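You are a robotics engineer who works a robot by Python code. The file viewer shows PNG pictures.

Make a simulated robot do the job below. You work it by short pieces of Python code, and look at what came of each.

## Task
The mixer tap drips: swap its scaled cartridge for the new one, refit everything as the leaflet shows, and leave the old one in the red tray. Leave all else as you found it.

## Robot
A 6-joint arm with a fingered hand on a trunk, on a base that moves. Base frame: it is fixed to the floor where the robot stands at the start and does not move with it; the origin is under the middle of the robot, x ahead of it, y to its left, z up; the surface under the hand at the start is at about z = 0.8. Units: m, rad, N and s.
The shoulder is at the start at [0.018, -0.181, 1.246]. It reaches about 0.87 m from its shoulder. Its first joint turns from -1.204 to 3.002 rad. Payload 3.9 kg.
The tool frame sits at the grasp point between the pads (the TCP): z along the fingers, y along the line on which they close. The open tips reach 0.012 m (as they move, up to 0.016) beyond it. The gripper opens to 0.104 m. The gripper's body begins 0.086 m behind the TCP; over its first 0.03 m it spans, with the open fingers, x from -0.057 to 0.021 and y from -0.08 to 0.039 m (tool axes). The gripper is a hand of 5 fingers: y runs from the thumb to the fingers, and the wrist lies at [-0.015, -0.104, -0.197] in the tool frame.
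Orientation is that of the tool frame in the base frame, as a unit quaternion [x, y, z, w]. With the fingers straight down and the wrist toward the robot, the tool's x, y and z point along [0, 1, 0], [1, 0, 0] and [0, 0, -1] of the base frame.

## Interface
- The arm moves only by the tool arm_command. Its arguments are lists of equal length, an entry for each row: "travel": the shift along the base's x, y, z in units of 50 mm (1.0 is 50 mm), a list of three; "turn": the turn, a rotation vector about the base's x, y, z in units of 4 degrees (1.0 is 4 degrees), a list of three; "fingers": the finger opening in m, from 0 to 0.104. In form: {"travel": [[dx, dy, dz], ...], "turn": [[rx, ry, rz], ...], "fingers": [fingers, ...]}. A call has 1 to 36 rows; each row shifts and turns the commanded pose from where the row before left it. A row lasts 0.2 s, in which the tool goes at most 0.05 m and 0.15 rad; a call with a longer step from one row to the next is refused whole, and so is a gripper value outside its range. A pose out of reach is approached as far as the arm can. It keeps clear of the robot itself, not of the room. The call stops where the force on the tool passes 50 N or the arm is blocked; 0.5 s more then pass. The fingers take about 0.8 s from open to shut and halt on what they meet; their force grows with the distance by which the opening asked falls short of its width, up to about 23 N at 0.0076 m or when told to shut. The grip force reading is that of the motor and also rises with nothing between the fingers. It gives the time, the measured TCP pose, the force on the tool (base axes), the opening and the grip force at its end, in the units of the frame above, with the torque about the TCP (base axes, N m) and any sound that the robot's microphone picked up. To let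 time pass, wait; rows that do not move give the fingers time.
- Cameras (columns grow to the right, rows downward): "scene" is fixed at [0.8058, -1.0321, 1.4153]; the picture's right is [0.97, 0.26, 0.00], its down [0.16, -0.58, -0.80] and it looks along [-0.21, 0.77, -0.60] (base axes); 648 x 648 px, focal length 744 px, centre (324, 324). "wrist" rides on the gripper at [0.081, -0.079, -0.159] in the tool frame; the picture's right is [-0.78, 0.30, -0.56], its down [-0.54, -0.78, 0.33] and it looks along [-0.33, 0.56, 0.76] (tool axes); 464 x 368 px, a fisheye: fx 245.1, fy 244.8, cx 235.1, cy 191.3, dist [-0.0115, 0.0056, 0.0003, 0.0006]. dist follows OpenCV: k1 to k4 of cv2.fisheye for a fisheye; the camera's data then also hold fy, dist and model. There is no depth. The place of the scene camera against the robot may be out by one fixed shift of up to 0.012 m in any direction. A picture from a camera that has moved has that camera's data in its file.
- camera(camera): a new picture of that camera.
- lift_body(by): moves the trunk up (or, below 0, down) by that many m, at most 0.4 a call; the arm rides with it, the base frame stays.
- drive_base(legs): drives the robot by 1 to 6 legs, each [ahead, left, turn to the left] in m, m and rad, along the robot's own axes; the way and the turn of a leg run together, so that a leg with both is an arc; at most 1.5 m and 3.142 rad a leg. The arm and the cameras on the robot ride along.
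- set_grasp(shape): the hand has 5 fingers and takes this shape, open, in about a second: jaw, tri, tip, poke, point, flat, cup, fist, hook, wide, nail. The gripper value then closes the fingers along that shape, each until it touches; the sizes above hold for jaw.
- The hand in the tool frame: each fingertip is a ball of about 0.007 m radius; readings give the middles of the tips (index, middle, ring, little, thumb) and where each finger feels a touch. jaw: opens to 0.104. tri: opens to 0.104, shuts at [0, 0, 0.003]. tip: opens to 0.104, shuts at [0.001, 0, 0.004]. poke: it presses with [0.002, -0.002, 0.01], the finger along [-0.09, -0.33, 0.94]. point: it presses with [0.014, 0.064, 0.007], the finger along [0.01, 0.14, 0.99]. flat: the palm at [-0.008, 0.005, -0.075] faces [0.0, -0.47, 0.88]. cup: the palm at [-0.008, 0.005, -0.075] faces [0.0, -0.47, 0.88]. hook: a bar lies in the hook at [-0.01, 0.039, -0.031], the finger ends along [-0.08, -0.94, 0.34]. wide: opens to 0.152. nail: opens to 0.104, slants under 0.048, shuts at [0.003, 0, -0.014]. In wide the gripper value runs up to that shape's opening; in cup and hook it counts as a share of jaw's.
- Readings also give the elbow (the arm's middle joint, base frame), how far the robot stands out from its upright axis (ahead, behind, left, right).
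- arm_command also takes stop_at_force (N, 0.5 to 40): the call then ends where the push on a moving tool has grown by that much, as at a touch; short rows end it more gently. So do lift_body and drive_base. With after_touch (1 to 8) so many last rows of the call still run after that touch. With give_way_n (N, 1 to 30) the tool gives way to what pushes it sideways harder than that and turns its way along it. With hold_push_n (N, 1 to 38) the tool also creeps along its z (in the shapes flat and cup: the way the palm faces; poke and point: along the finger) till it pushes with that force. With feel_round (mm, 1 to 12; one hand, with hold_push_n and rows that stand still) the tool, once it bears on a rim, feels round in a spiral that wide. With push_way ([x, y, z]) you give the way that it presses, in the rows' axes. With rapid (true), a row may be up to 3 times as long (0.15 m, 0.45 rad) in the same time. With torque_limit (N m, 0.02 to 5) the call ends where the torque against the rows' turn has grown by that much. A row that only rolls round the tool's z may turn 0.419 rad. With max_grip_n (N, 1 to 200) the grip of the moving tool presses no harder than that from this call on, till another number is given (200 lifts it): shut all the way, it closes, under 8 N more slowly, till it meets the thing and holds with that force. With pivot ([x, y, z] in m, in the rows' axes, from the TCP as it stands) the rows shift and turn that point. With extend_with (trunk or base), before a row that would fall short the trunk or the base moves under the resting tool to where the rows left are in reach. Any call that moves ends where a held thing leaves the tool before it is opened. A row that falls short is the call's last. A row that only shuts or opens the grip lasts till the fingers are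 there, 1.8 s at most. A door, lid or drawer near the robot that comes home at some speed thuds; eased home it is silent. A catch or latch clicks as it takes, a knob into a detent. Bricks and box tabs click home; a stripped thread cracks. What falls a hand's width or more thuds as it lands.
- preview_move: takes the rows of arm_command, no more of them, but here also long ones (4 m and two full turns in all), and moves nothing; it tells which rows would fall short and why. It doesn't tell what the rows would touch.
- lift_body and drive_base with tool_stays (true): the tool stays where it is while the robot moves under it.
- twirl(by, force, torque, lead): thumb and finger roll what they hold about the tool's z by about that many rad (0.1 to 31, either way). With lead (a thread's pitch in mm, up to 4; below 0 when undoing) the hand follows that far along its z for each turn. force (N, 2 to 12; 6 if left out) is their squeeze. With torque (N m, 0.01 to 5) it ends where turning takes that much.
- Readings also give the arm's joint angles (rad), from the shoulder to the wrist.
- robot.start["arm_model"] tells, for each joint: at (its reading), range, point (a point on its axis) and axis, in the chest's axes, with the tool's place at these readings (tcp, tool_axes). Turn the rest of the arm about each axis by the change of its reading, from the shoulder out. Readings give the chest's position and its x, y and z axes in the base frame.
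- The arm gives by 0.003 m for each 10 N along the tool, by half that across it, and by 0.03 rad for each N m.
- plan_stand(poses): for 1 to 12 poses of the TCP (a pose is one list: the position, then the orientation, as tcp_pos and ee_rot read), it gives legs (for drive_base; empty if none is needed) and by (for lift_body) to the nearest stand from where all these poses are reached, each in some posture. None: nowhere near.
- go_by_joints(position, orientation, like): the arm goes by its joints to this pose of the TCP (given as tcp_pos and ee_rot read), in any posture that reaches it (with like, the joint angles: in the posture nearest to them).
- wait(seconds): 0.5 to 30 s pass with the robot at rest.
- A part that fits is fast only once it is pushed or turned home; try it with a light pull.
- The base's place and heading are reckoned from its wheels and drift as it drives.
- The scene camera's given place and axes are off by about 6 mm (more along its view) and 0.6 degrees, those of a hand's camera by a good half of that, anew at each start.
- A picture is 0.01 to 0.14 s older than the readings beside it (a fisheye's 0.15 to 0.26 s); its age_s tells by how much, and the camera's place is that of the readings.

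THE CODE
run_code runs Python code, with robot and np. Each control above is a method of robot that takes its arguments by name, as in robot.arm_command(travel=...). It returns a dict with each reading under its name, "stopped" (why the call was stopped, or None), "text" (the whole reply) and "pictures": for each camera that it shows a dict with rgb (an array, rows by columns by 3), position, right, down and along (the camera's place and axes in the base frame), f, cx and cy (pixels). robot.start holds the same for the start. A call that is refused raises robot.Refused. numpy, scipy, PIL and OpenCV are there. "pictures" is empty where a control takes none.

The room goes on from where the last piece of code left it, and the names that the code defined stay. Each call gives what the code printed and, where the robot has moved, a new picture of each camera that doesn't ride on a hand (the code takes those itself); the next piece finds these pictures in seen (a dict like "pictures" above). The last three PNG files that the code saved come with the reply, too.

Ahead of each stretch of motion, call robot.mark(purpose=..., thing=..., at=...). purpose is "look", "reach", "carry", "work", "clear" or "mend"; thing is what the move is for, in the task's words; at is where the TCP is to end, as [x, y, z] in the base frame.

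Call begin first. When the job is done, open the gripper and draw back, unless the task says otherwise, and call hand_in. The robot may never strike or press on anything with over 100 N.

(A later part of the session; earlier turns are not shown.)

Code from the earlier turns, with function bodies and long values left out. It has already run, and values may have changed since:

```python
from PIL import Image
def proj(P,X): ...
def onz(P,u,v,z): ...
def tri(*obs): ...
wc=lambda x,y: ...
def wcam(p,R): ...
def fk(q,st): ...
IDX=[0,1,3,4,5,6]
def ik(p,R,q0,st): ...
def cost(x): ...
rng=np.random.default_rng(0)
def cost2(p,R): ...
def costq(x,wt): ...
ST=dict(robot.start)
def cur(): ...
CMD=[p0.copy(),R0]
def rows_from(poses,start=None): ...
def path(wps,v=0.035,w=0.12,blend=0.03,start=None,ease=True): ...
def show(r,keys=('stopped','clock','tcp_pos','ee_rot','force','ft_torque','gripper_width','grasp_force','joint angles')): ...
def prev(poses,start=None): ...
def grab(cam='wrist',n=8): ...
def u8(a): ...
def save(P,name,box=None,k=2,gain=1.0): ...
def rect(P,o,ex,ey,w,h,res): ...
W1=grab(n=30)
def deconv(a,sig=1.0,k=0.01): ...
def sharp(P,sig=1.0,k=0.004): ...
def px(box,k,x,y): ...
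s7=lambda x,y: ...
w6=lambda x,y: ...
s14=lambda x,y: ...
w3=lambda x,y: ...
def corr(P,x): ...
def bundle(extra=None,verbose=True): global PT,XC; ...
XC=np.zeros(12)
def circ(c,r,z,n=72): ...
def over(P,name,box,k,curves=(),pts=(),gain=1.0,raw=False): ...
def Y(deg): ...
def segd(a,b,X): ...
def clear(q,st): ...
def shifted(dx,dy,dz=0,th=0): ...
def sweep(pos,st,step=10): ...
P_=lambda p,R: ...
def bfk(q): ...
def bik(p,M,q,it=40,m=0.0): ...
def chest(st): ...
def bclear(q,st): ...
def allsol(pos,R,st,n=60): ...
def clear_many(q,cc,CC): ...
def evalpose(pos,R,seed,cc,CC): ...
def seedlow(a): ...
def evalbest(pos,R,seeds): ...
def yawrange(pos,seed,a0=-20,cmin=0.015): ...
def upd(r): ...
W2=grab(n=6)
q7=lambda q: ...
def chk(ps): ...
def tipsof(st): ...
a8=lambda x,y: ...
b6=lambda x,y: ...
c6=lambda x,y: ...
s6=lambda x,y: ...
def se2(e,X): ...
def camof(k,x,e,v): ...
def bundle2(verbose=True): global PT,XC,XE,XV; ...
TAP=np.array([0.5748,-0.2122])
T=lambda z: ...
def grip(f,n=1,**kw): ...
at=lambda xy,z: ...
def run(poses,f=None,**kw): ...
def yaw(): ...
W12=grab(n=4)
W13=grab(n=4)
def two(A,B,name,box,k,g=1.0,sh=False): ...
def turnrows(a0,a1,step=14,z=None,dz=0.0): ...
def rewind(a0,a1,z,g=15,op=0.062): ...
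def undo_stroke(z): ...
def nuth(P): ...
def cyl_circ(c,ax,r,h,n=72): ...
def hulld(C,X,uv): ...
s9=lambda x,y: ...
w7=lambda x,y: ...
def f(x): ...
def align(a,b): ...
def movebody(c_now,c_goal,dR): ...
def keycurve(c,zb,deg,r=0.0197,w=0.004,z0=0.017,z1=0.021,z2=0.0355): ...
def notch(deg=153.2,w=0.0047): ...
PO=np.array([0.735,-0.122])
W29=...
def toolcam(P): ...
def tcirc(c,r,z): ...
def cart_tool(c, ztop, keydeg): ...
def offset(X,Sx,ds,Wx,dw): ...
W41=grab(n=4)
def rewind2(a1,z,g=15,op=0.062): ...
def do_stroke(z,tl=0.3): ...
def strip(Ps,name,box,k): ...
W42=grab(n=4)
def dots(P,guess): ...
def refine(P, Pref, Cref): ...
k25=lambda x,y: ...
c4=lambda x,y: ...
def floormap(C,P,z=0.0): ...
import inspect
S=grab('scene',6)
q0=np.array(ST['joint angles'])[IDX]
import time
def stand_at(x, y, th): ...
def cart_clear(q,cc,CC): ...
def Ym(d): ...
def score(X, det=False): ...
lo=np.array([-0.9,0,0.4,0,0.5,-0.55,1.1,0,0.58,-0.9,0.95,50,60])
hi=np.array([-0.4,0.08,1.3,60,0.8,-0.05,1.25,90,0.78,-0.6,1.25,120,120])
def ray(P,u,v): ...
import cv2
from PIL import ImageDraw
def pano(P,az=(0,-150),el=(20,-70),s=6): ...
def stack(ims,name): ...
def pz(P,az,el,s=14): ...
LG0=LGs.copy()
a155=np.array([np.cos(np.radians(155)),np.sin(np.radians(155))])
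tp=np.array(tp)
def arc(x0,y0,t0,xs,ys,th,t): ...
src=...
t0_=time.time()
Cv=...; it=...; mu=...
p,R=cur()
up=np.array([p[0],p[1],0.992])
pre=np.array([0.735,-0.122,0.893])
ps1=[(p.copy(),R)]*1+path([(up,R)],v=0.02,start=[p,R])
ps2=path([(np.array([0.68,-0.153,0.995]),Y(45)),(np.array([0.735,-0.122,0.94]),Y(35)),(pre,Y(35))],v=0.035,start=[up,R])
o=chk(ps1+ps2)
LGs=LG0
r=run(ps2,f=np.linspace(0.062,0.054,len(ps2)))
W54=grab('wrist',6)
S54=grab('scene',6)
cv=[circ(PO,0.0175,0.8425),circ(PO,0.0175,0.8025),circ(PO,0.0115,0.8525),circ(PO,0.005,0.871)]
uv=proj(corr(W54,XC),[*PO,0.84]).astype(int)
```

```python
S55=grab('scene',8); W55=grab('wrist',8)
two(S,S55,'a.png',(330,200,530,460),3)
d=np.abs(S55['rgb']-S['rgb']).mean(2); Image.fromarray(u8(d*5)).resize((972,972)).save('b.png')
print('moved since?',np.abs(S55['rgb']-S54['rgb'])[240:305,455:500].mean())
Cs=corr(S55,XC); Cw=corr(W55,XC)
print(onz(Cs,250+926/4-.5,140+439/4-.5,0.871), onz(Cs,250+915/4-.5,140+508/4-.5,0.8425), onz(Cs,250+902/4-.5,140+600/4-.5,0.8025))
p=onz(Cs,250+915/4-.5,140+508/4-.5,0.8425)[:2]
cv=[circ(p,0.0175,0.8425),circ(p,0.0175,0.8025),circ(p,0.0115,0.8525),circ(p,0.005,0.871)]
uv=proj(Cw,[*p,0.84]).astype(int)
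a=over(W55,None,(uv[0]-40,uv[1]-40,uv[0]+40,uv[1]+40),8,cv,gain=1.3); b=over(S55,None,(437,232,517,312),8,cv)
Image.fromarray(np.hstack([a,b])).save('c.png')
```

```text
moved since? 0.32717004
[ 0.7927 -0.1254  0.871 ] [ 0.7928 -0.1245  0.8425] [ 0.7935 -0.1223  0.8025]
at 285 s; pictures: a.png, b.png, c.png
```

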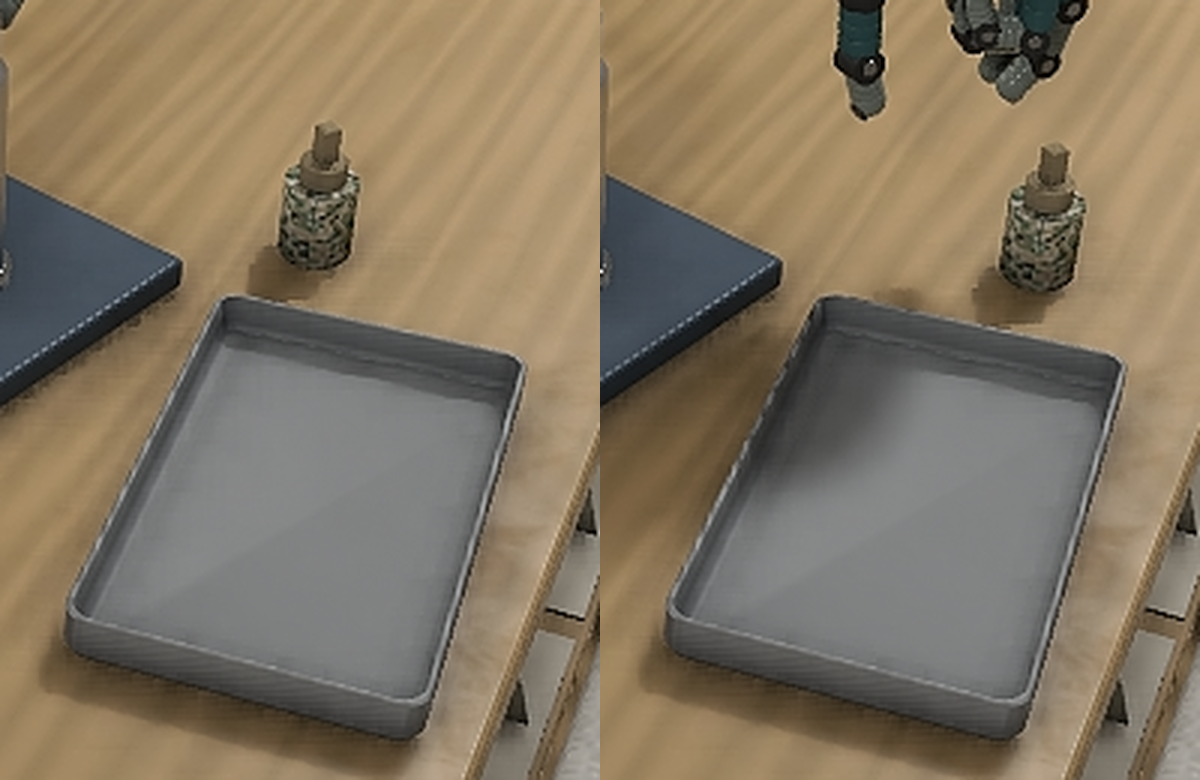

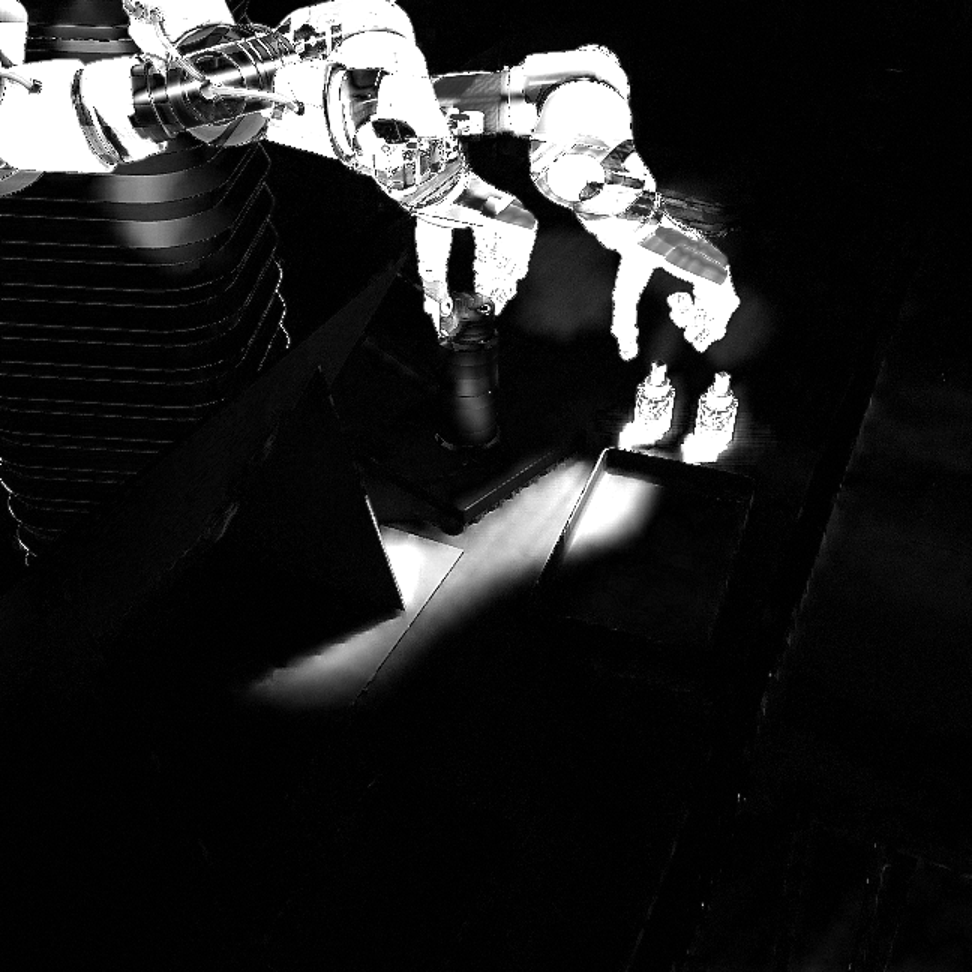

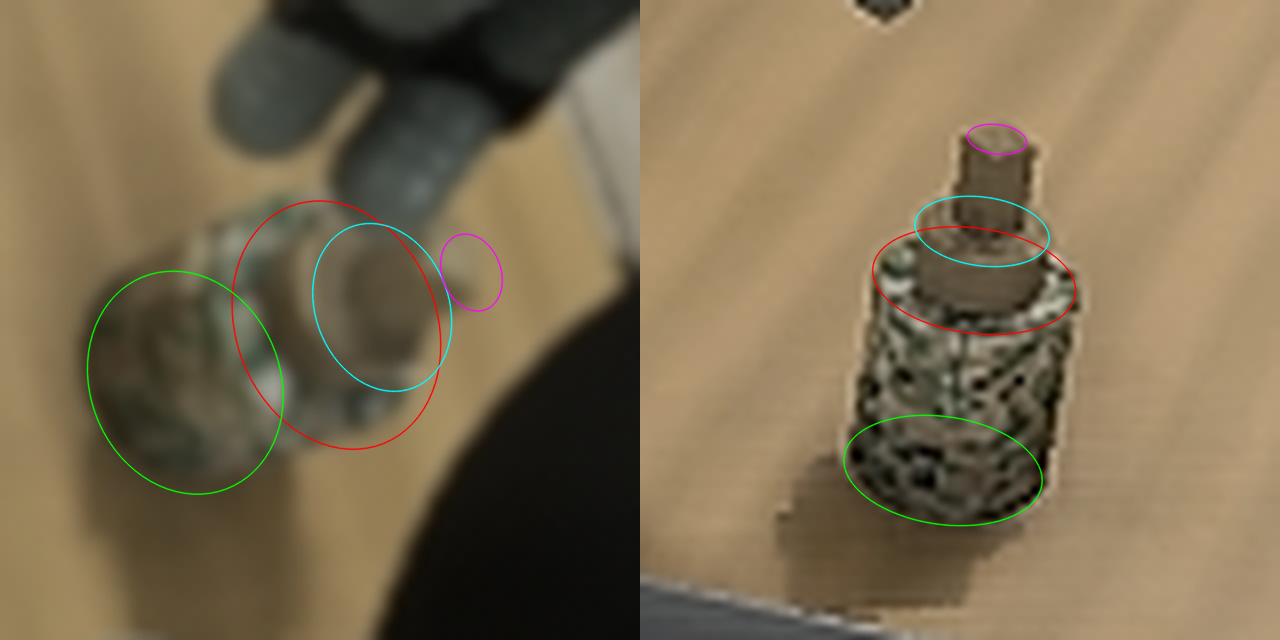

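```python
PO=np.array([0.7913,-0.1225]); q0=np.array(ST['joint angles'])[IDX]
c,C=chest(ST)
for yw in (-20,-10,0,10,20,28,35):
    q,e=bik((C.T@(np.array([*PO,0.836])-c))[None],(C.T@Y(yw).as_matrix())[None],q0[None],60)
    LGs=tp; a=bclear(q,ST); LGs=LG0; print(yw,q.round(2),e.round(4),a.round(3),bclear(q,ST).round(3))
cv=[circ(PO,0.0175,0.8425),circ(PO,0.0175,0.8025),circ(PO,0.0115,0.8525),circ(PO,0.005,0.871)]
a=over(W55,None,(uv[0]-40,uv[1]-40,uv[0]+40,uv[1]+40),8,cv,gain=1.3); b=over(S55,None,(437,232,517,312),8,cv)
Image.fromarray(np.hstack([a,b])).save('c.png')
```

```text
-20 [[ 1.1   0.09  0.03 -0.54 -0.4   0.89]] [0.0048] [0.142] [0.224]
-10 [[ 0.94  0.11  0.22 -0.2  -0.55  0.42]] [0.0014] [0.084] [0.197]
0 [[ 0.99  0.13  0.18  0.04 -0.52  0.06]] [0.0097] [0.077] [0.182]
10 [[ 0.84  0.17  0.51  0.23 -0.72 -0.21]] [0.0056] [0.065] [0.165]
20 [[ 0.88  0.2   0.46  0.43 -0.74 -0.51]] [0.0118] [0.062] [0.152]
28 [[ 1.1   0.22  0.06  0.6  -0.66 -0.85]] [0.0262] [0.074] [0.146]
35 [[ 1.11  0.23  0.06  0.67 -0.74 -1.01]] [0.0332] [0.075] [0.141]
at 285 s; pictures: c.png
```

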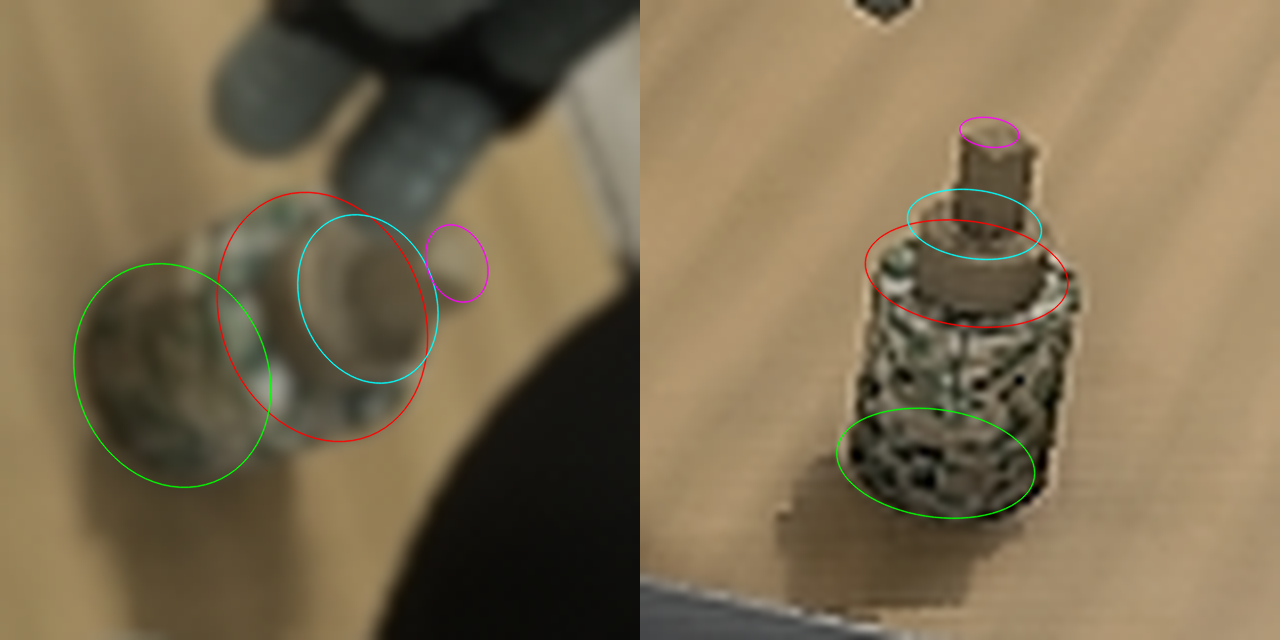

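```python
PO=np.array([0.7918,-0.1232])
for z in (0.893,0.91,0.93):
  for yw in (0,10,20,28):
    q,e=bik((C.T@(np.array([*PO,z])-c))[None],(C.T@Y(yw).as_matrix())[None],q0[None],60)
    st=dict(ST); st['chest position']=(np.array(ST['chest position'])-[0,0,z-0.836]).tolist()
    LGs=tp; a=bclear(q,st); LGs=LG0; print(z,yw,q.round(2),e.round(4),a.round(3),bclear(q,st).round(3))
ps=path([(np.array([0.76,-0.1225,0.902]),Y(27)),(np.array([*PO,0.902]),Y(18))],v=0.03); chk(ps); r=prev(ps)
```

```text
0.893 0 [[ 0.8   0.15  0.73  0.05 -0.89  0.08]] [0.] [0.049] [0.179]
0.893 10 [[ 0.82  0.18  0.71  0.23 -0.9  -0.17]] [0.] [0.045] [0.165]
0.893 20 [[ 0.88  0.21  0.63  0.39 -0.92 -0.44]] [0.] [0.049] [0.152]
0.893 28 [[ 0.97  0.23  0.48  0.52 -0.92 -0.67]] [0.] [0.056] [0.144]
0.91 0 [[ 0.79  0.15  0.81  0.06 -0.96  0.09]] [0.] [0.042] [0.179]
0.91 10 [[ 0.81  0.19  0.79  0.22 -0.97 -0.16]] [0.] [0.036] [0.164]
0.91 20 [[ 0.86  0.22  0.73  0.38 -0.99 -0.4 ]] [0.] [0.037] [0.152]
0.91 28 [[ 0.92  0.24  0.62  0.5  -1.   -0.61]] [0.] [0.045] [0.144]
0.93 0 [[ 0.78  0.16  0.88  0.06 -1.02  0.09]] [0.] [0.035] [0.179]
0.93 10 [[ 0.8   0.19  0.87  0.22 -1.04 -0.14]] [0.] [0.027] [0.164]
0.93 20 [[ 0.84  0.22  0.81  0.37 -1.06 -0.37]] [0.] [0.025] [0.151]
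0.93 28 [[ 0.9   0.25  0.73  0.48 -1.07 -0.57]] [0.] [0.03] [0.143]
chk: rows 4 max err 0.0000 min clear 0.124 min margin 0.61 end q [ 0.85  0.21  0.71  0.36 -0.95 -0.37]
every row is in reach
fingertips at the last pose, as now bent (base frame): [[0.822, -0.103, 0.9], [0.827, -0.121, 0.9], [0.793, -0.148, 0.959], [0.796, -0.16, 0.966], [0.759, -0.133, 0.901]]
at 285 s; pictures: scene
```

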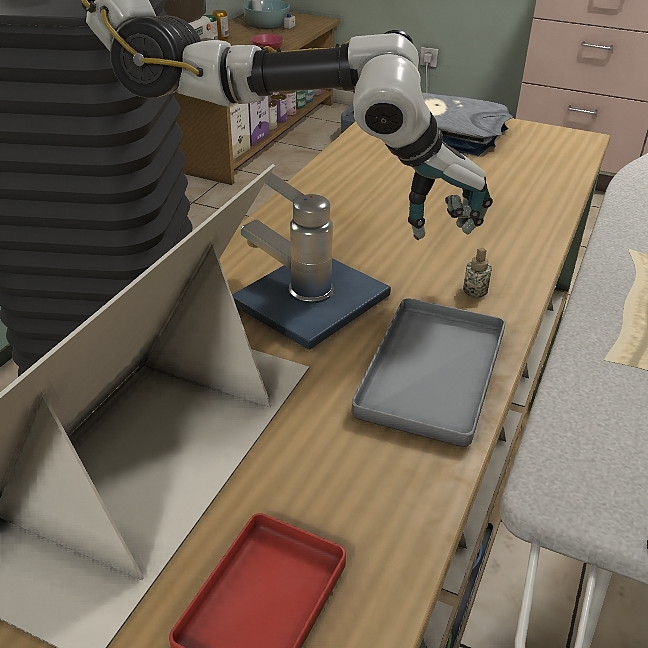

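```python
robot.mark(purpose='reach',thing='old cartridge',at=[*PO.tolist(),0.835])
ps=path([(np.array([PO[0]-0.0012,PO[1]-0.0003,0.895]),Y(20))],v=0.025)
r=run(ps,f=0.056)
W56=grab('wrist',6); S56=grab('scene',6)
def cvs(p,z0=0.8025): return [circ(p,0.0175,z0+0.04),circ(p,0.0175,z0),circ(p,0.0115,z0+0.05),circ(p,0.005,z0+0.0685)]
uv=proj(corr(W56,XC),[*PO,0.84]).astype(int)
a=over(W56,None,(uv[0]-53,uv[1]-53,uv[0]+53,uv[1]+53),6,cvs(PO),gain=1.3); b=over(S56,None,(424,206,530,312),6,cvs(PO))
Image.fromarray(np.hstack([a,b])).save('c.png')
```

```text
{'stopped': None, 'clock': 286.6, 'tcp_pos': [0.7931, -0.1228, 0.8982], 'ee_rot': [0.573, 0.819, -0.003, -0.001], 'force': [0.0, -0.3, -1.7], 'ft_torque': [-0.04, 0.0, 0.03], 'gripper_width': 0.0549, 'grasp_force': 0.1, 'joint angles': [0.871, 0.209, 0.0, 0.674, 0.375, -0.951, -0.417]}
  > joints allow a turn about the tool's z of: [1.222, -0.175]
  err [0.0025 0.0007 0.0032] [-0.216   0.2912  0.0441] yaw 20.0
at 287 s; pictures: scene, c.png
```

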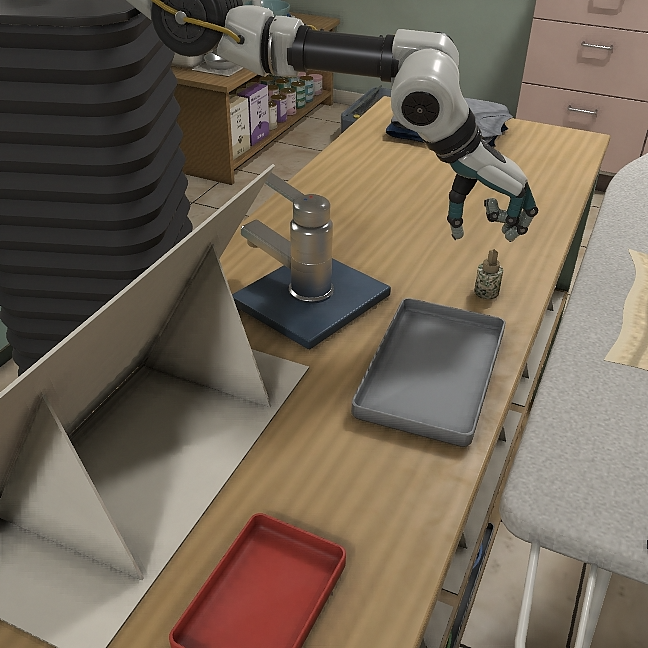

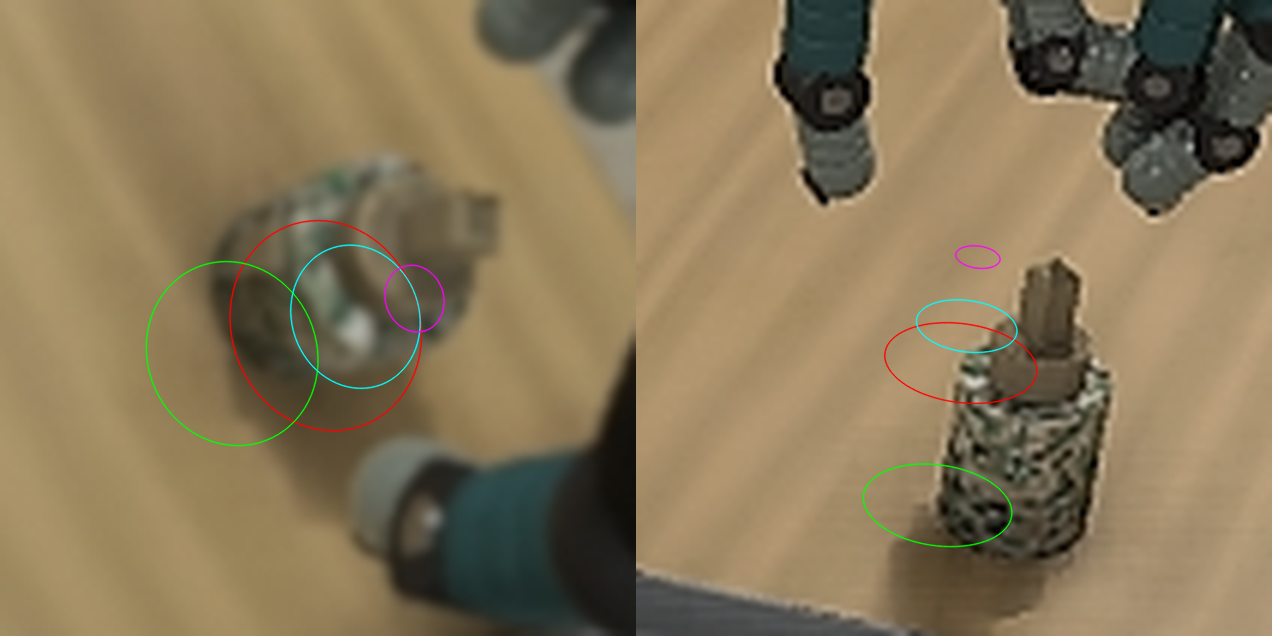

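```python
def findc(S,ref=S55,p0=np.array([0.7928,-0.1245])):
    t=ref['rgb'][258:297,463:491].astype(np.float32); im=S['rgb'][230:330,430:560].astype(np.float32)
    m=cv2.matchTemplate(cv2.resize(im,None,fx=4,fy=4,interpolation=cv2.INTER_CUBIC),cv2.resize(t,None,fx=4,fy=4,interpolation=cv2.INTER_CUBIC),cv2.TM_CCOEFF_NORMED); j,i=np.unravel_index(m.argmax(),m.shape)
    d=np.array([i/4+430-463,j/4+230-258]); Cs=corr(S,XC); uv=proj(Cs,[*p0,0.825])+d; return onz(Cs,*uv,0.825)[:2],m.max()
print(findc(S55),findc(S56),ST['touch'],ST.get('heard'))
print('table far edge',[onz(corr(S56,XC),u,v,0.8025).round(3) for u,v in [(609,135),(520,400),(440,647)]])
r=robot.wait(seconds=0.5); print(r['text'][:300]); S57=grab('scene',4); print(r['clock'],findc(S57))
r=robot.wait(seconds=0.5); S57=grab('scene',6); print(r['clock'],findc(S57)); ST.update(r)
W57=grab('wrist',6); p=findc(S57)[0]+[-0.001,0.0013]
uv=proj(corr(W57,XC),[*p,0.84]).astype(int)
a=over(W57,None,(uv[0]-53,uv[1]-53,uv[0]+53,uv[1]+53),6,cvs(p),gain=1.3); b=over(S57,None,(434,206,540,312),6,cvs(p))
Image.fromarray(np.hstack([a,b])).save('c.png')
```

```text
(array([ 0.7928, -0.1245]), np.float32(0.9984589)) (array([ 0.8086, -0.1253]), np.float32(0.91610694)) [[0.0064, 0.0219, 0.004], [-0.0073, 0.021, 0.0031], None, None, [0.0011, -0.0249, 0.0038]] snap
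table far edge [array([1.003, 0.524, 0.802]), array([ 0.868, -0.342,  0.802]), array([ 0.818, -0.675,  0.802])]
clock: 287.1
tcp_pos: [0.7927, -0.1232, 0.8978]
ee_rot: [0.573, 0.819, -0.003, -0.001]
force: [-0.8, 0.4, -0.5]
mean force: [0.21, 0.03, 0.2]
ft_torque: [0.01, 0.02, 0.01]
gripper_width: 0.0549
grasp_force: 0.0
shape: tri
fingertips: [[0.0085, 0.0354, 0.0039], [-0.0088, 0.0352, 0.0039], [-0.0251, -0
287.1 (array([ 0.8086, -0.1253]), np.float32(0.9133249))
287.6 (array([ 0.8086, -0.1253]), np.float32(0.91306573))
at 288 s; pictures: scene, c.png
```

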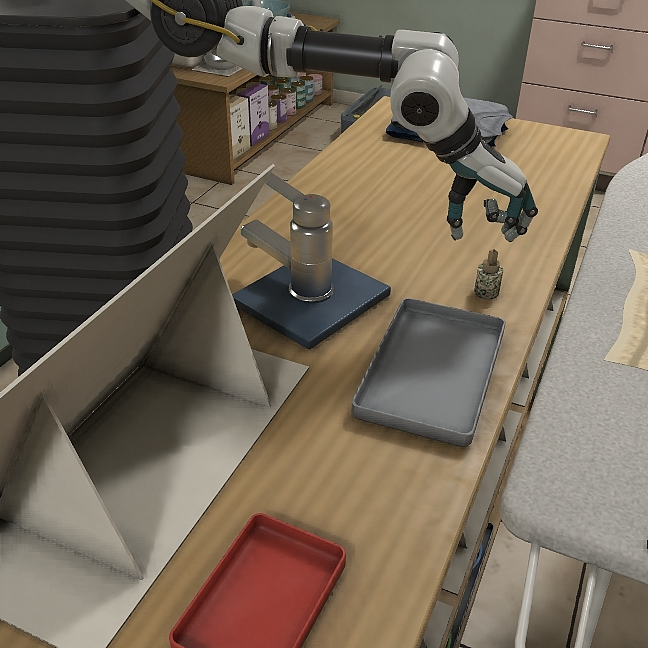

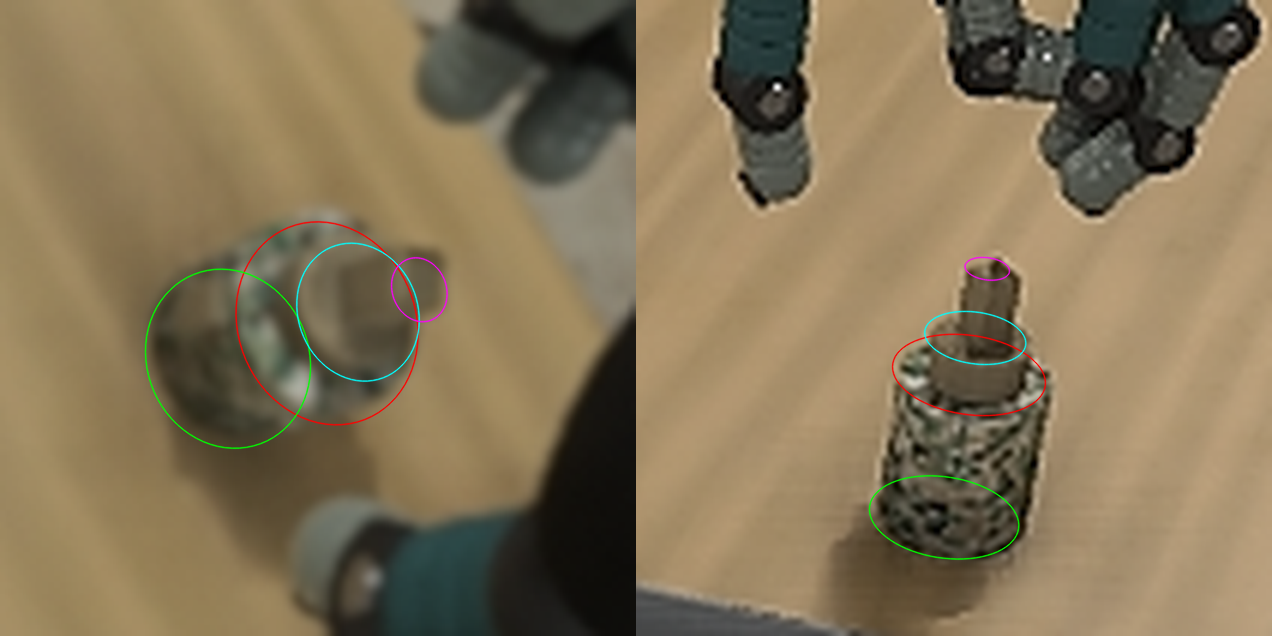

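```python
PO=np.array([0.8088,-0.1235]); CMD[:]=list(cur()); CMD[0]=np.array([0.7927,-0.1231,0.8978])
ps=path([(np.array([*PO,0.8965]),Y(12))],v=0.012,w=0.07); o=chk(ps); r=prev(ps)
st=dict(ST); st['chest position']=(np.array(ST['chest position'])-[0,0,0.063]).tolist(); LGs=tp; print('tap',bclear(o[-1:,:6],st)); LGs=LG0
assert 'every row' in r['text'] and o[-1,2]>0.35
robot.mark(purpose='reach',thing='old cartridge',at=[*PO.tolist(),0.834])
r=run(ps,f=0.056)
W58=grab('wrist',6); S58=grab('scene',6); print(findc(S58))
uv=proj(corr(W58,XC),[*PO,0.84]).astype(int)
a=over(W58,None,(uv[0]-53,uv[1]-53,uv[0]+53,uv[1]+53),6,cvs(PO),gain=1.3); b=over(S58,None,(434,206,540,312),6,cvs(PO))
Image.fromarray(np.hstack([a,b])).save('c.png')
```

```text
chk: rows 4 max err 0.0000 min clear 0.158 min margin 0.41 end q [ 0.98  0.18  0.44  0.27 -0.8  -0.28]
every row is in reach
fingertips at the last pose, as now bent (base frame): [[0.839, -0.107, 0.892], [0.843, -0.125, 0.892], [0.805, -0.149, 0.951], [0.807, -0.161, 0.958], [0.772, -0.131, 0.893]]
tap [0.0627]
{'stopped': None, 'clock': 288.9, 'tcp_pos': [0.8078, -0.1225, 0.8957], 'ee_rot': [0.63, 0.777, 0.0, 0.003], 'force': [-0.2, 1.0, -0.7], 'ft_torque': [0.0, -0.02, -0.02], 'gripper_width': 0.0549, 'grasp_force': 0.1, 'joint angles': [0.939, 0.182, 0.0, 0.524, 0.258, -0.833, -0.257]}
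  > joints allow a turn about the tool's z of: [0.698, 0.0]
  err [-0.001   0.001  -0.0008] [-0.2163 -0.2671 -0.071 ] yaw 11.9
(array([ 0.8086, -0.1253]), np.float32(0.9286967))
at 289 s; pictures: scene, c.png
```

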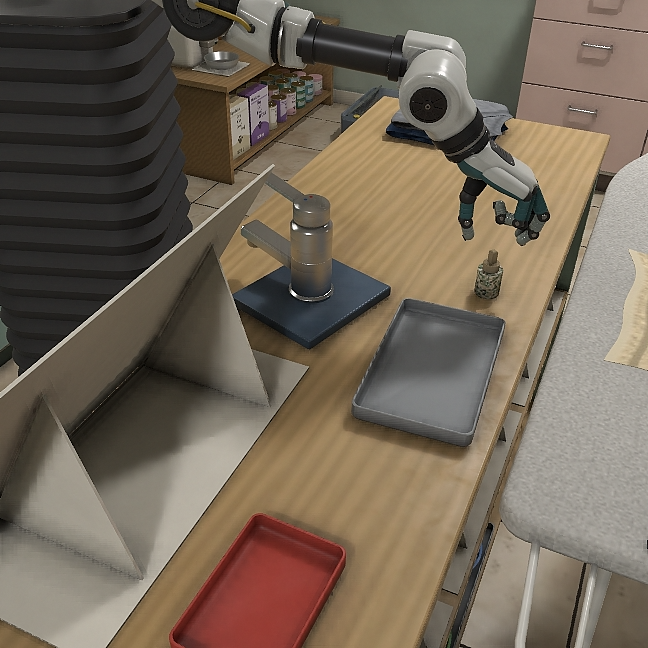

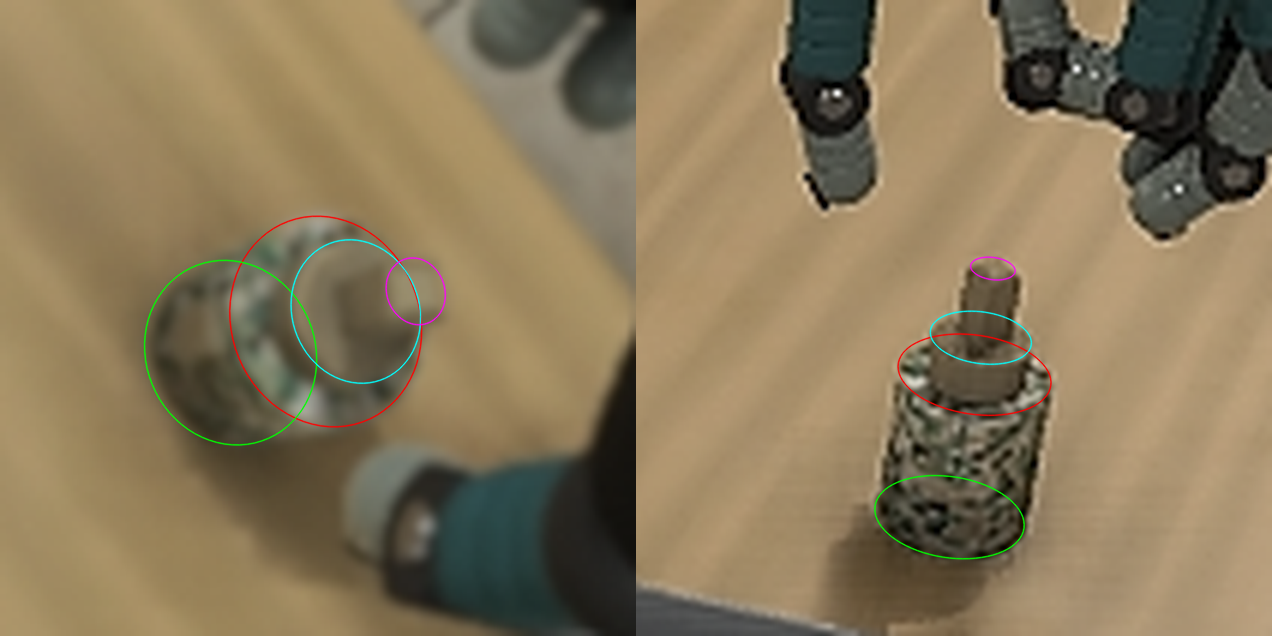

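```python
r=upd(robot.lift_body(by=-0.061,stop_at_force=4))
W59=grab('wrist',6); S59=grab('scene',6)
uv=proj(corr(W59,XC),[*PO,0.84]).astype(int)
a=over(W59,None,(uv[0]-53,uv[1]-53,uv[0]+53,uv[1]+53),6,cvs(PO),gain=1.3); b=over(S59,None,(434,206,540,312),6,cvs(PO))
Image.fromarray(np.hstack([a,b])).save('c.png')
```

```text
{'stopped': None, 'clock': 293.2, 'tcp_pos': [0.8076, -0.1226, 0.8361], 'ee_rot': [0.63, 0.777, 0.0, 0.003], 'force': [-0.8, 0.4, 0.5], 'ft_torque': [0.03, -0.01, -0.01], 'gripper_width': 0.0549, 'grasp_force': 0.0, 'joint angles': [0.913, 0.185, 0.0, 0.602, 0.257, -0.867, -0.243]}
   [0.0798, 0.0884, 0.177] [0.0562, 0.0814, 1.2724] [[0.984, 0.1768, -0.0205], [-0.1768, 0.9843, 0.0026], [0.0206, 0.001, 0.9998]] [-0.375, 0.082] tri [[0.0085, 0.0354, 0.0039], [-0.0088, 0.0352, 0.0039], [-0.0251, -0.0066, -0.0551], [-0.0374, -0.0072, -0.0619], [-0.0003, -0.0361, 0.0036]]
at 293 s; pictures: scene, c.png
```

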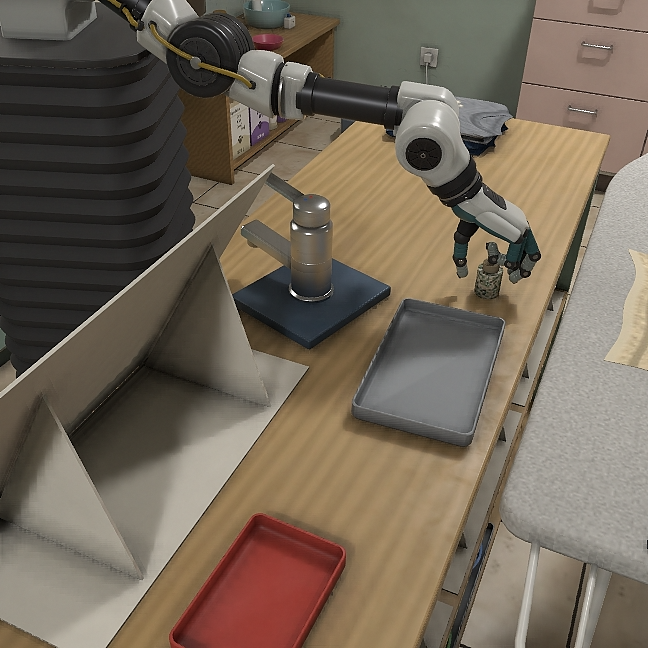

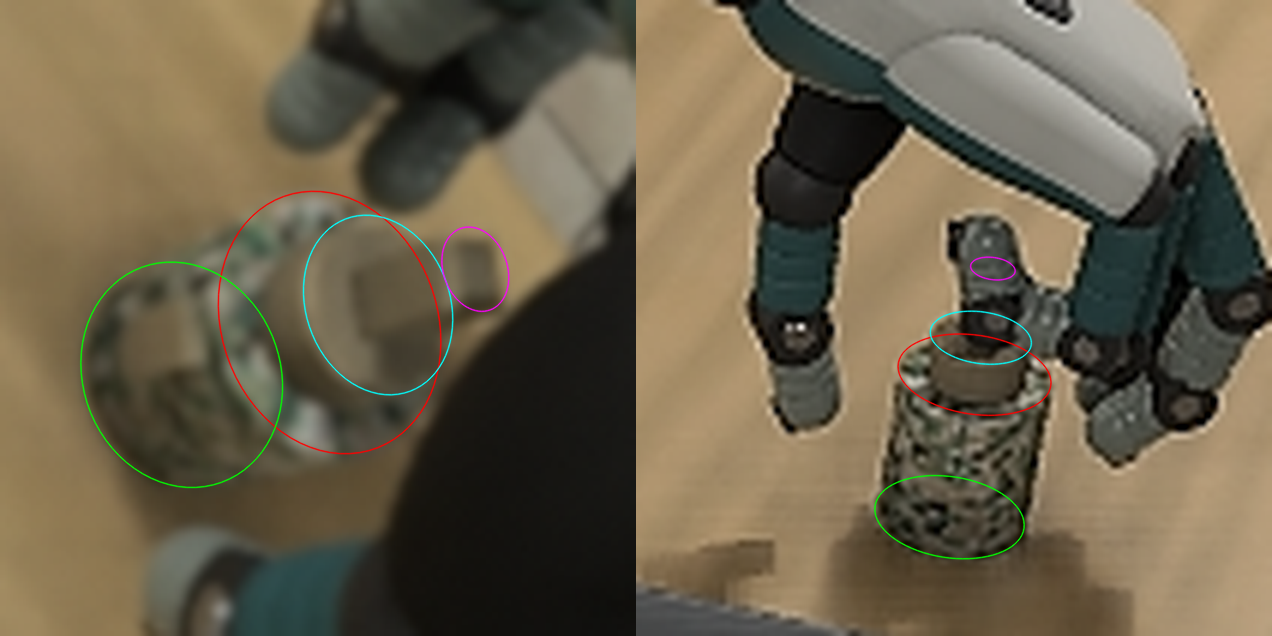

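```python
r=grip(0.0,n=1,max_grip_n=13)
W60=grab('wrist',6); S60=grab('scene',6)
a=over(W60,None,(uv[0]-53,uv[1]-53,uv[0]+53,uv[1]+53),6,cvs(PO),gain=1.3); b=over(S60,None,(434,206,540,312),6,cvs(PO))
Image.fromarray(np.hstack([a,b])).save('c.png')
q0=np.array(ST['joint angles'])[IDX]
src2=src.replace("np.tile([0.735,-0.122,0.836],(n,1))","np.tile([0.808,-0.123,0.836],(n,1))"); exec(src2)
lo[3]=11.9; hi[3]=12.1; mu_hi=mu.copy(); mu[3]=12
Cv=np.diag(((hi-lo)/8)**2); t0_=time.time()
for it in range(45):
    X=np.clip(rng.multivariate_normal(mu,Cv,250),lo,hi); X[0]=mu; s=score(X); el=X[np.argsort(-s)[:35]]
    Cv=0.6*Cv+0.4*((el-mu).T@(el-mu))/len(el); mu=el.mean(0)
    if time.time()-t0_>45: break
print(it,mu.round(3),score(mu[None],True))
```

```text
{'stopped': None, 'clock': 295.2, 'tcp_pos': [0.8076, -0.1225, 0.836], 'ee_rot': [0.63, 0.777, 0.0, 0.003], 'force': [0.3, 0.0, 0.0], 'ft_torque': [-0.03, -0.02, 0.01], 'gripper_width': 0.0272, 'grasp_force': 10.5, 'joint angles': [0.913, 0.185, 0.0, 0.602, 0.257, -0.867, -0.243]}
  > mean force: [0.01, 0.24, -0.01]
  > touch: [[0.007, 0.014, 0.004], [-0.0067, 0.0155, 0.0038], -, -, [-0.0004, -0.0178, 0.0017]]
  > joints allow a turn about the tool's z of: [0.873, -0.175]
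  err [ 0.      0.0001 -0.0001] [0. 0. 0.] yaw 11.9
  tips [[0.0088, 0.0188, 0.0037], [-0.0083, 0.0198, 0.0034], [-0.025, -0.0065, -0.0607], [-0.0361, -0.0074, -0.0669], [0.0, -0.0234, 0.0031]]
{'cl': 0.063, 'mg': 0.381, 'er': 0.0, 'q1': 1.15, 'jl': 2.111} [0.5995] [-0.0603]
[[ 0.808 -0.123  0.836 11.973  0.168  0.943  0.191  0.545  0.273 -0.847 -0.261]
 [ 0.808 -0.123  0.906 11.973  0.166  0.895  0.209  0.856  0.25  -1.104 -0.187]
 [ 0.792 -0.17   0.945 15.069  0.123  0.86   0.324  1.026  0.389 -1.259 -0.259]
 [ 0.776 -0.216  0.984 18.166  0.091  0.859  0.447  1.117  0.533 -1.376 -0.323]
 [ 0.76  -0.263  1.023 21.262  0.08   0.889  0.57   1.143  0.673 -1.467 -0.396]
 [ 0.743 -0.309  1.061 24.359  0.093  0.957  0.679  1.101  0.787 -1.547 -0.494]
 [ 0.727 -0.356  1.1   27.455  0.103  1.086  0.758  0.975  0.837 -1.626 -0.635]
 [ 0.715 -0.368  1.1    0.     0.097  1.086  0.758  0.975  0.837 -1.626 -0.635]
 [ 0.704 -0.381  1.1    0.     0.092  1.086  0.758  0.975  0.837 -1.626 -0.635]
 [ 0.695 -0.396  1.1    0.     0.09   1.086  0.758  0.975  0.837 -1.626 -0.635]
 [ 0.687 -0.411  1.1    0.     0.088  1.086  0.758  0.975  0.837 -1.626 -0.635]
 [ 0.68  -0.427  1.1    0.     0.089  1.086  0.758  0.975  0.837 -1.626 -0.635]
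 [ 0.675 -0.443  1.1    0.     0.092  1.086  0.758  0.975  0.837 -1.626 -0.635]
 [ 0.672 -0.46   1.1    0.     0.093  1.086  0.758  0.975  0.837 -1.626 -0.635]
 [ 0.67  -0.477  1.1    0.     0.094  1.086  0.758  0.975  0.837 -1.626 -0.635]
 [ 0.67  -0.495  1.1    0.     0.096  1.086  0.758  0.975  0.837 -1.626 -0.635]
 [ 0.672 -0.512  1.1    0.     0.094  1.086  0.758  0.975  0.837 -1.626 -0.635]
 [ 0.675 -0.541  1.073 84.66   0.073  0.948  0.842  1.049  0.974 -1.591 -0.65 ]
 [ 0.679 -0.57   1.046 86.194  0.063  0.815  0.923  1.09   1.108 -1.535 -0.683]
 [ 0.682 -0.599  1.018 87.728  0.066  0.687  0.998  1.103  1.236 -1.468 -0.738]
 [ 0.686 -0.628  0.991 89.262  0.075  0.573  1.06   1.087  1.355 -1.402 -0.817]
 [ 0.689 -0.657  0.963 90.796  0.084  0.481  1.102  1.042  1.458 -1.35  -0.921]
 [ 0.684 -0.664  0.949 91.57   0.081  0.408  1.12   1.064  1.512 -1.308 -0.939]
 [ 0.678 -0.67   0.934 92.344  0.073  0.341  1.133  1.081  1.561 -1.267 -0.962]
 [ 0.672 -0.677  0.919 93.118  0.066  0.281  1.143  1.093  1.604 -1.23  -0.989]
 [ 0.667 -0.683  0.905 93.892  0.063  0.227  1.149  1.1    1.643 -1.197 -1.02 ]
 [ 0.661 -0.69   0.89  94.666  0.063  0.18   1.15   1.103  1.675 -1.168 -1.053]
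 [ 0.661 -0.69   0.84  94.666  0.063  0.288  1.021  0.936  1.563 -1.187 -1.178]]
44 [-0.796  0.     1.149 11.973  0.727 -0.356  1.1   27.455  0.689 -0.657  0.963 90.796 94.666] [0.0583]
at 295 s; pictures: scene, c.png
```

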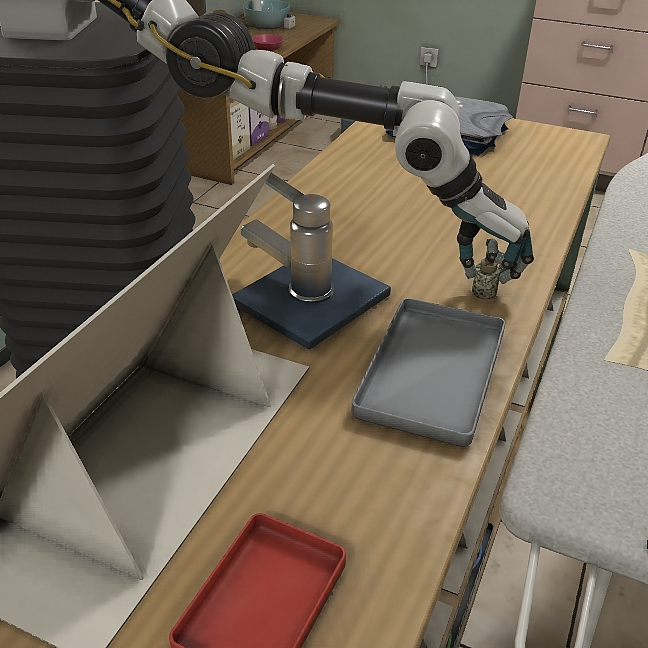

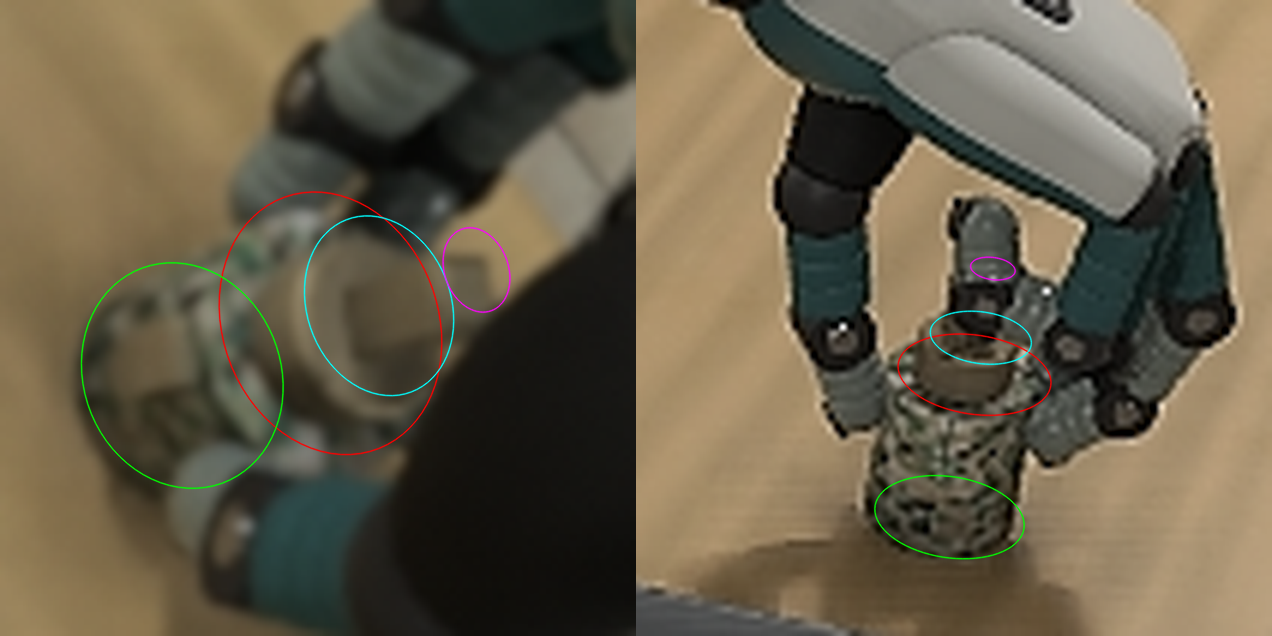

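```python
p,R=cur()
ps=path([(np.array([p[0]-0.002,p[1],0.91]),R),(np.array([0.775,-0.21,1.0]),Y(18)),(np.array([0.727,-0.356,1.105]),Y(27.5))],v=0.033)
o=chk(ps); LGs=tp; print('tap',bclear(o[:,:6],ST).min()); LGs=LG0; r=prev(ps)
assert 'every row' in r['text']
robot.mark(purpose='carry',thing='old cartridge',at=[0.661,-0.69,0.84])
r=run(ps,f=0.0)
W61=grab('wrist',6); S61=grab('scene',6); save(W61,'w.png',None,2,1.3)
print(r['robot x, y, heading'],r['stands out'],r['elbow'],r['trunk travel left (down, up)'],r['fingertips'])
```

```text
chk: rows 13 max err 0.0000 min clear 0.088 min margin 0.37 end q [ 1.1   0.76  0.97  0.83 -1.64 -0.64]
tap 0.05882782798312784
every row is in reach
fingertips at the last pose, as now bent (base frame): [[0.739, -0.34, 1.1], [0.749, -0.355, 1.1], [0.732, -0.382, 1.164], [0.736, -0.393, 1.17], [0.705, -0.368, 1.101]]
{'stopped': None, 'clock': 298.3, 'tcp_pos': [0.7279, -0.3584, 1.106], 'ee_rot': [0.518, 0.855, 0.003, -0.003], 'force': [0.4, 0.6, -0.3], 'ft_torque': [-0.01, 0.01, 0.01], 'gripper_width': 0.0271, 'grasp_force': 12.9, 'joint angles': [1.094, 0.756, 0.0, 0.997, 0.836, -1.648, -0.618]}
  > touch: [[0.0072, 0.0141, 0.0036], [-0.0063, 0.0141, 0.0041], -, -, [-0.0013, -0.0183, 0.003]]
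  > joints allow a turn about the tool's z of: [2.269, -0.175]
  err [ 0.0009 -0.0024  0.001 ] [0.4724 0.1156 0.081 ] yaw 27.6
[0.0797, 0.0884, 0.177] [0.621, 0.305, 0.284, 0.65] [0.3866, -0.2686, 1.1862] [-0.375, 0.082] [[0.0088, 0.0188, 0.0037], [-0.0083, 0.0198, 0.0034], [-0.0258, -0.0049, -0.0655], [-0.0371, -0.005, -0.0705], [-0.0005, -0.0236, 0.0029]]
at 298 s; pictures: scene, w.png
```

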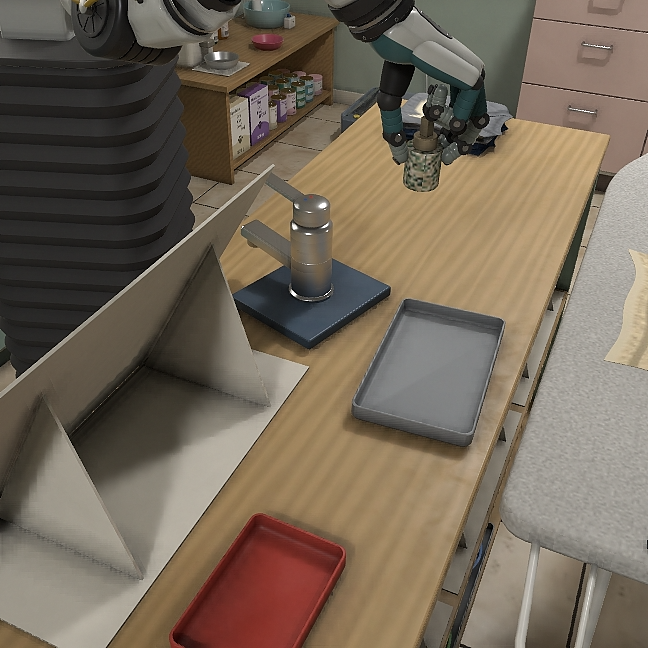

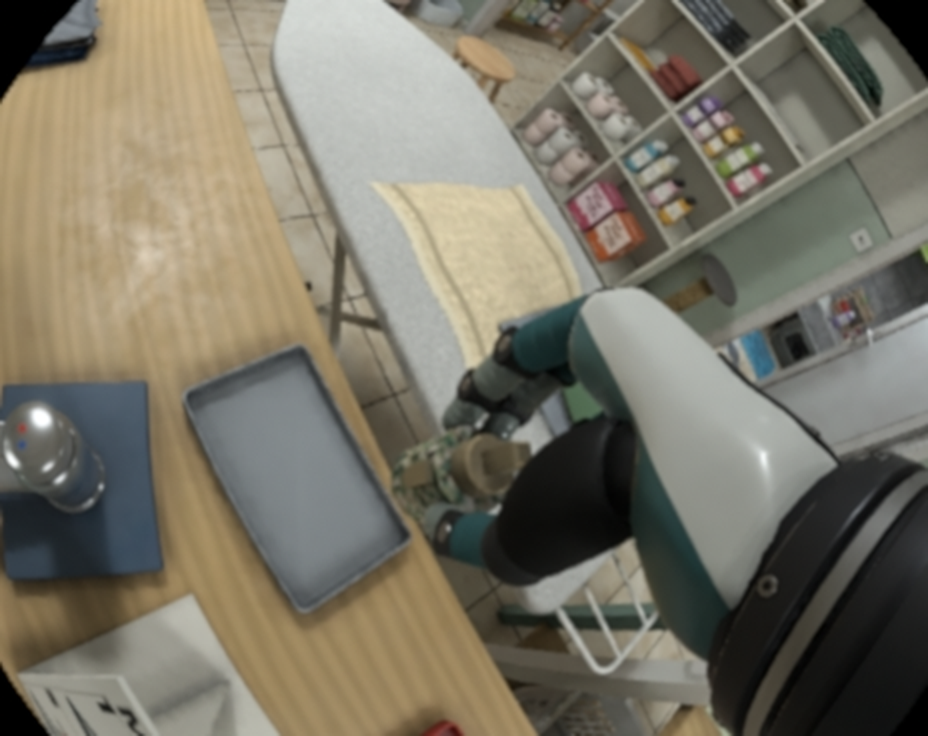

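```python
x0,y0,t0=ST['robot x, y, heading']; xs,ys,th=-0.060,-0.796,1.149
tt=np.linspace(0,1,21); ax_,ay_,at_=arc(x0,y0,t0,xs,ys,th,tt); print(np.c_[ax_,ay_].round(2)[::4].tolist())
def pano2(P,az=(-90,-210),el=(15,-65),s=7):
    P=corr(P,XC); im=pano(P,az,el,s); d=ImageDraw.Draw(im)
    for cx_,cy_,col in [(ax_[10],ay_[10],'cyan'),(ax_[15],ay_[15],'lime'),(xs,ys,'red')]:
        X=circ((cx_,cy_),0.31,0)-P['position']; A=np.degrees(np.arctan2(X[:,1],X[:,0])); A=np.where(A>0,A-360,A); E=np.degrees(np.arctan2(X[:,2],np.hypot(X[:,0],X[:,1])))
        d.line(list(zip((az[0]-A)*s,(el[0]-E)*s)),fill=col)
    return im
stack([pano2(W12),pano2(W41)],'a.png'); stack([pano2(W13),pano2(W29)],'b.png')
```

```text
[[0.08, 0.09], [-0.02, -0.07], [-0.08, -0.25], [-0.11, -0.43], [-0.1, -0.61], [-0.06, -0.8]]
at 298 s; pictures: a.png, b.png
```

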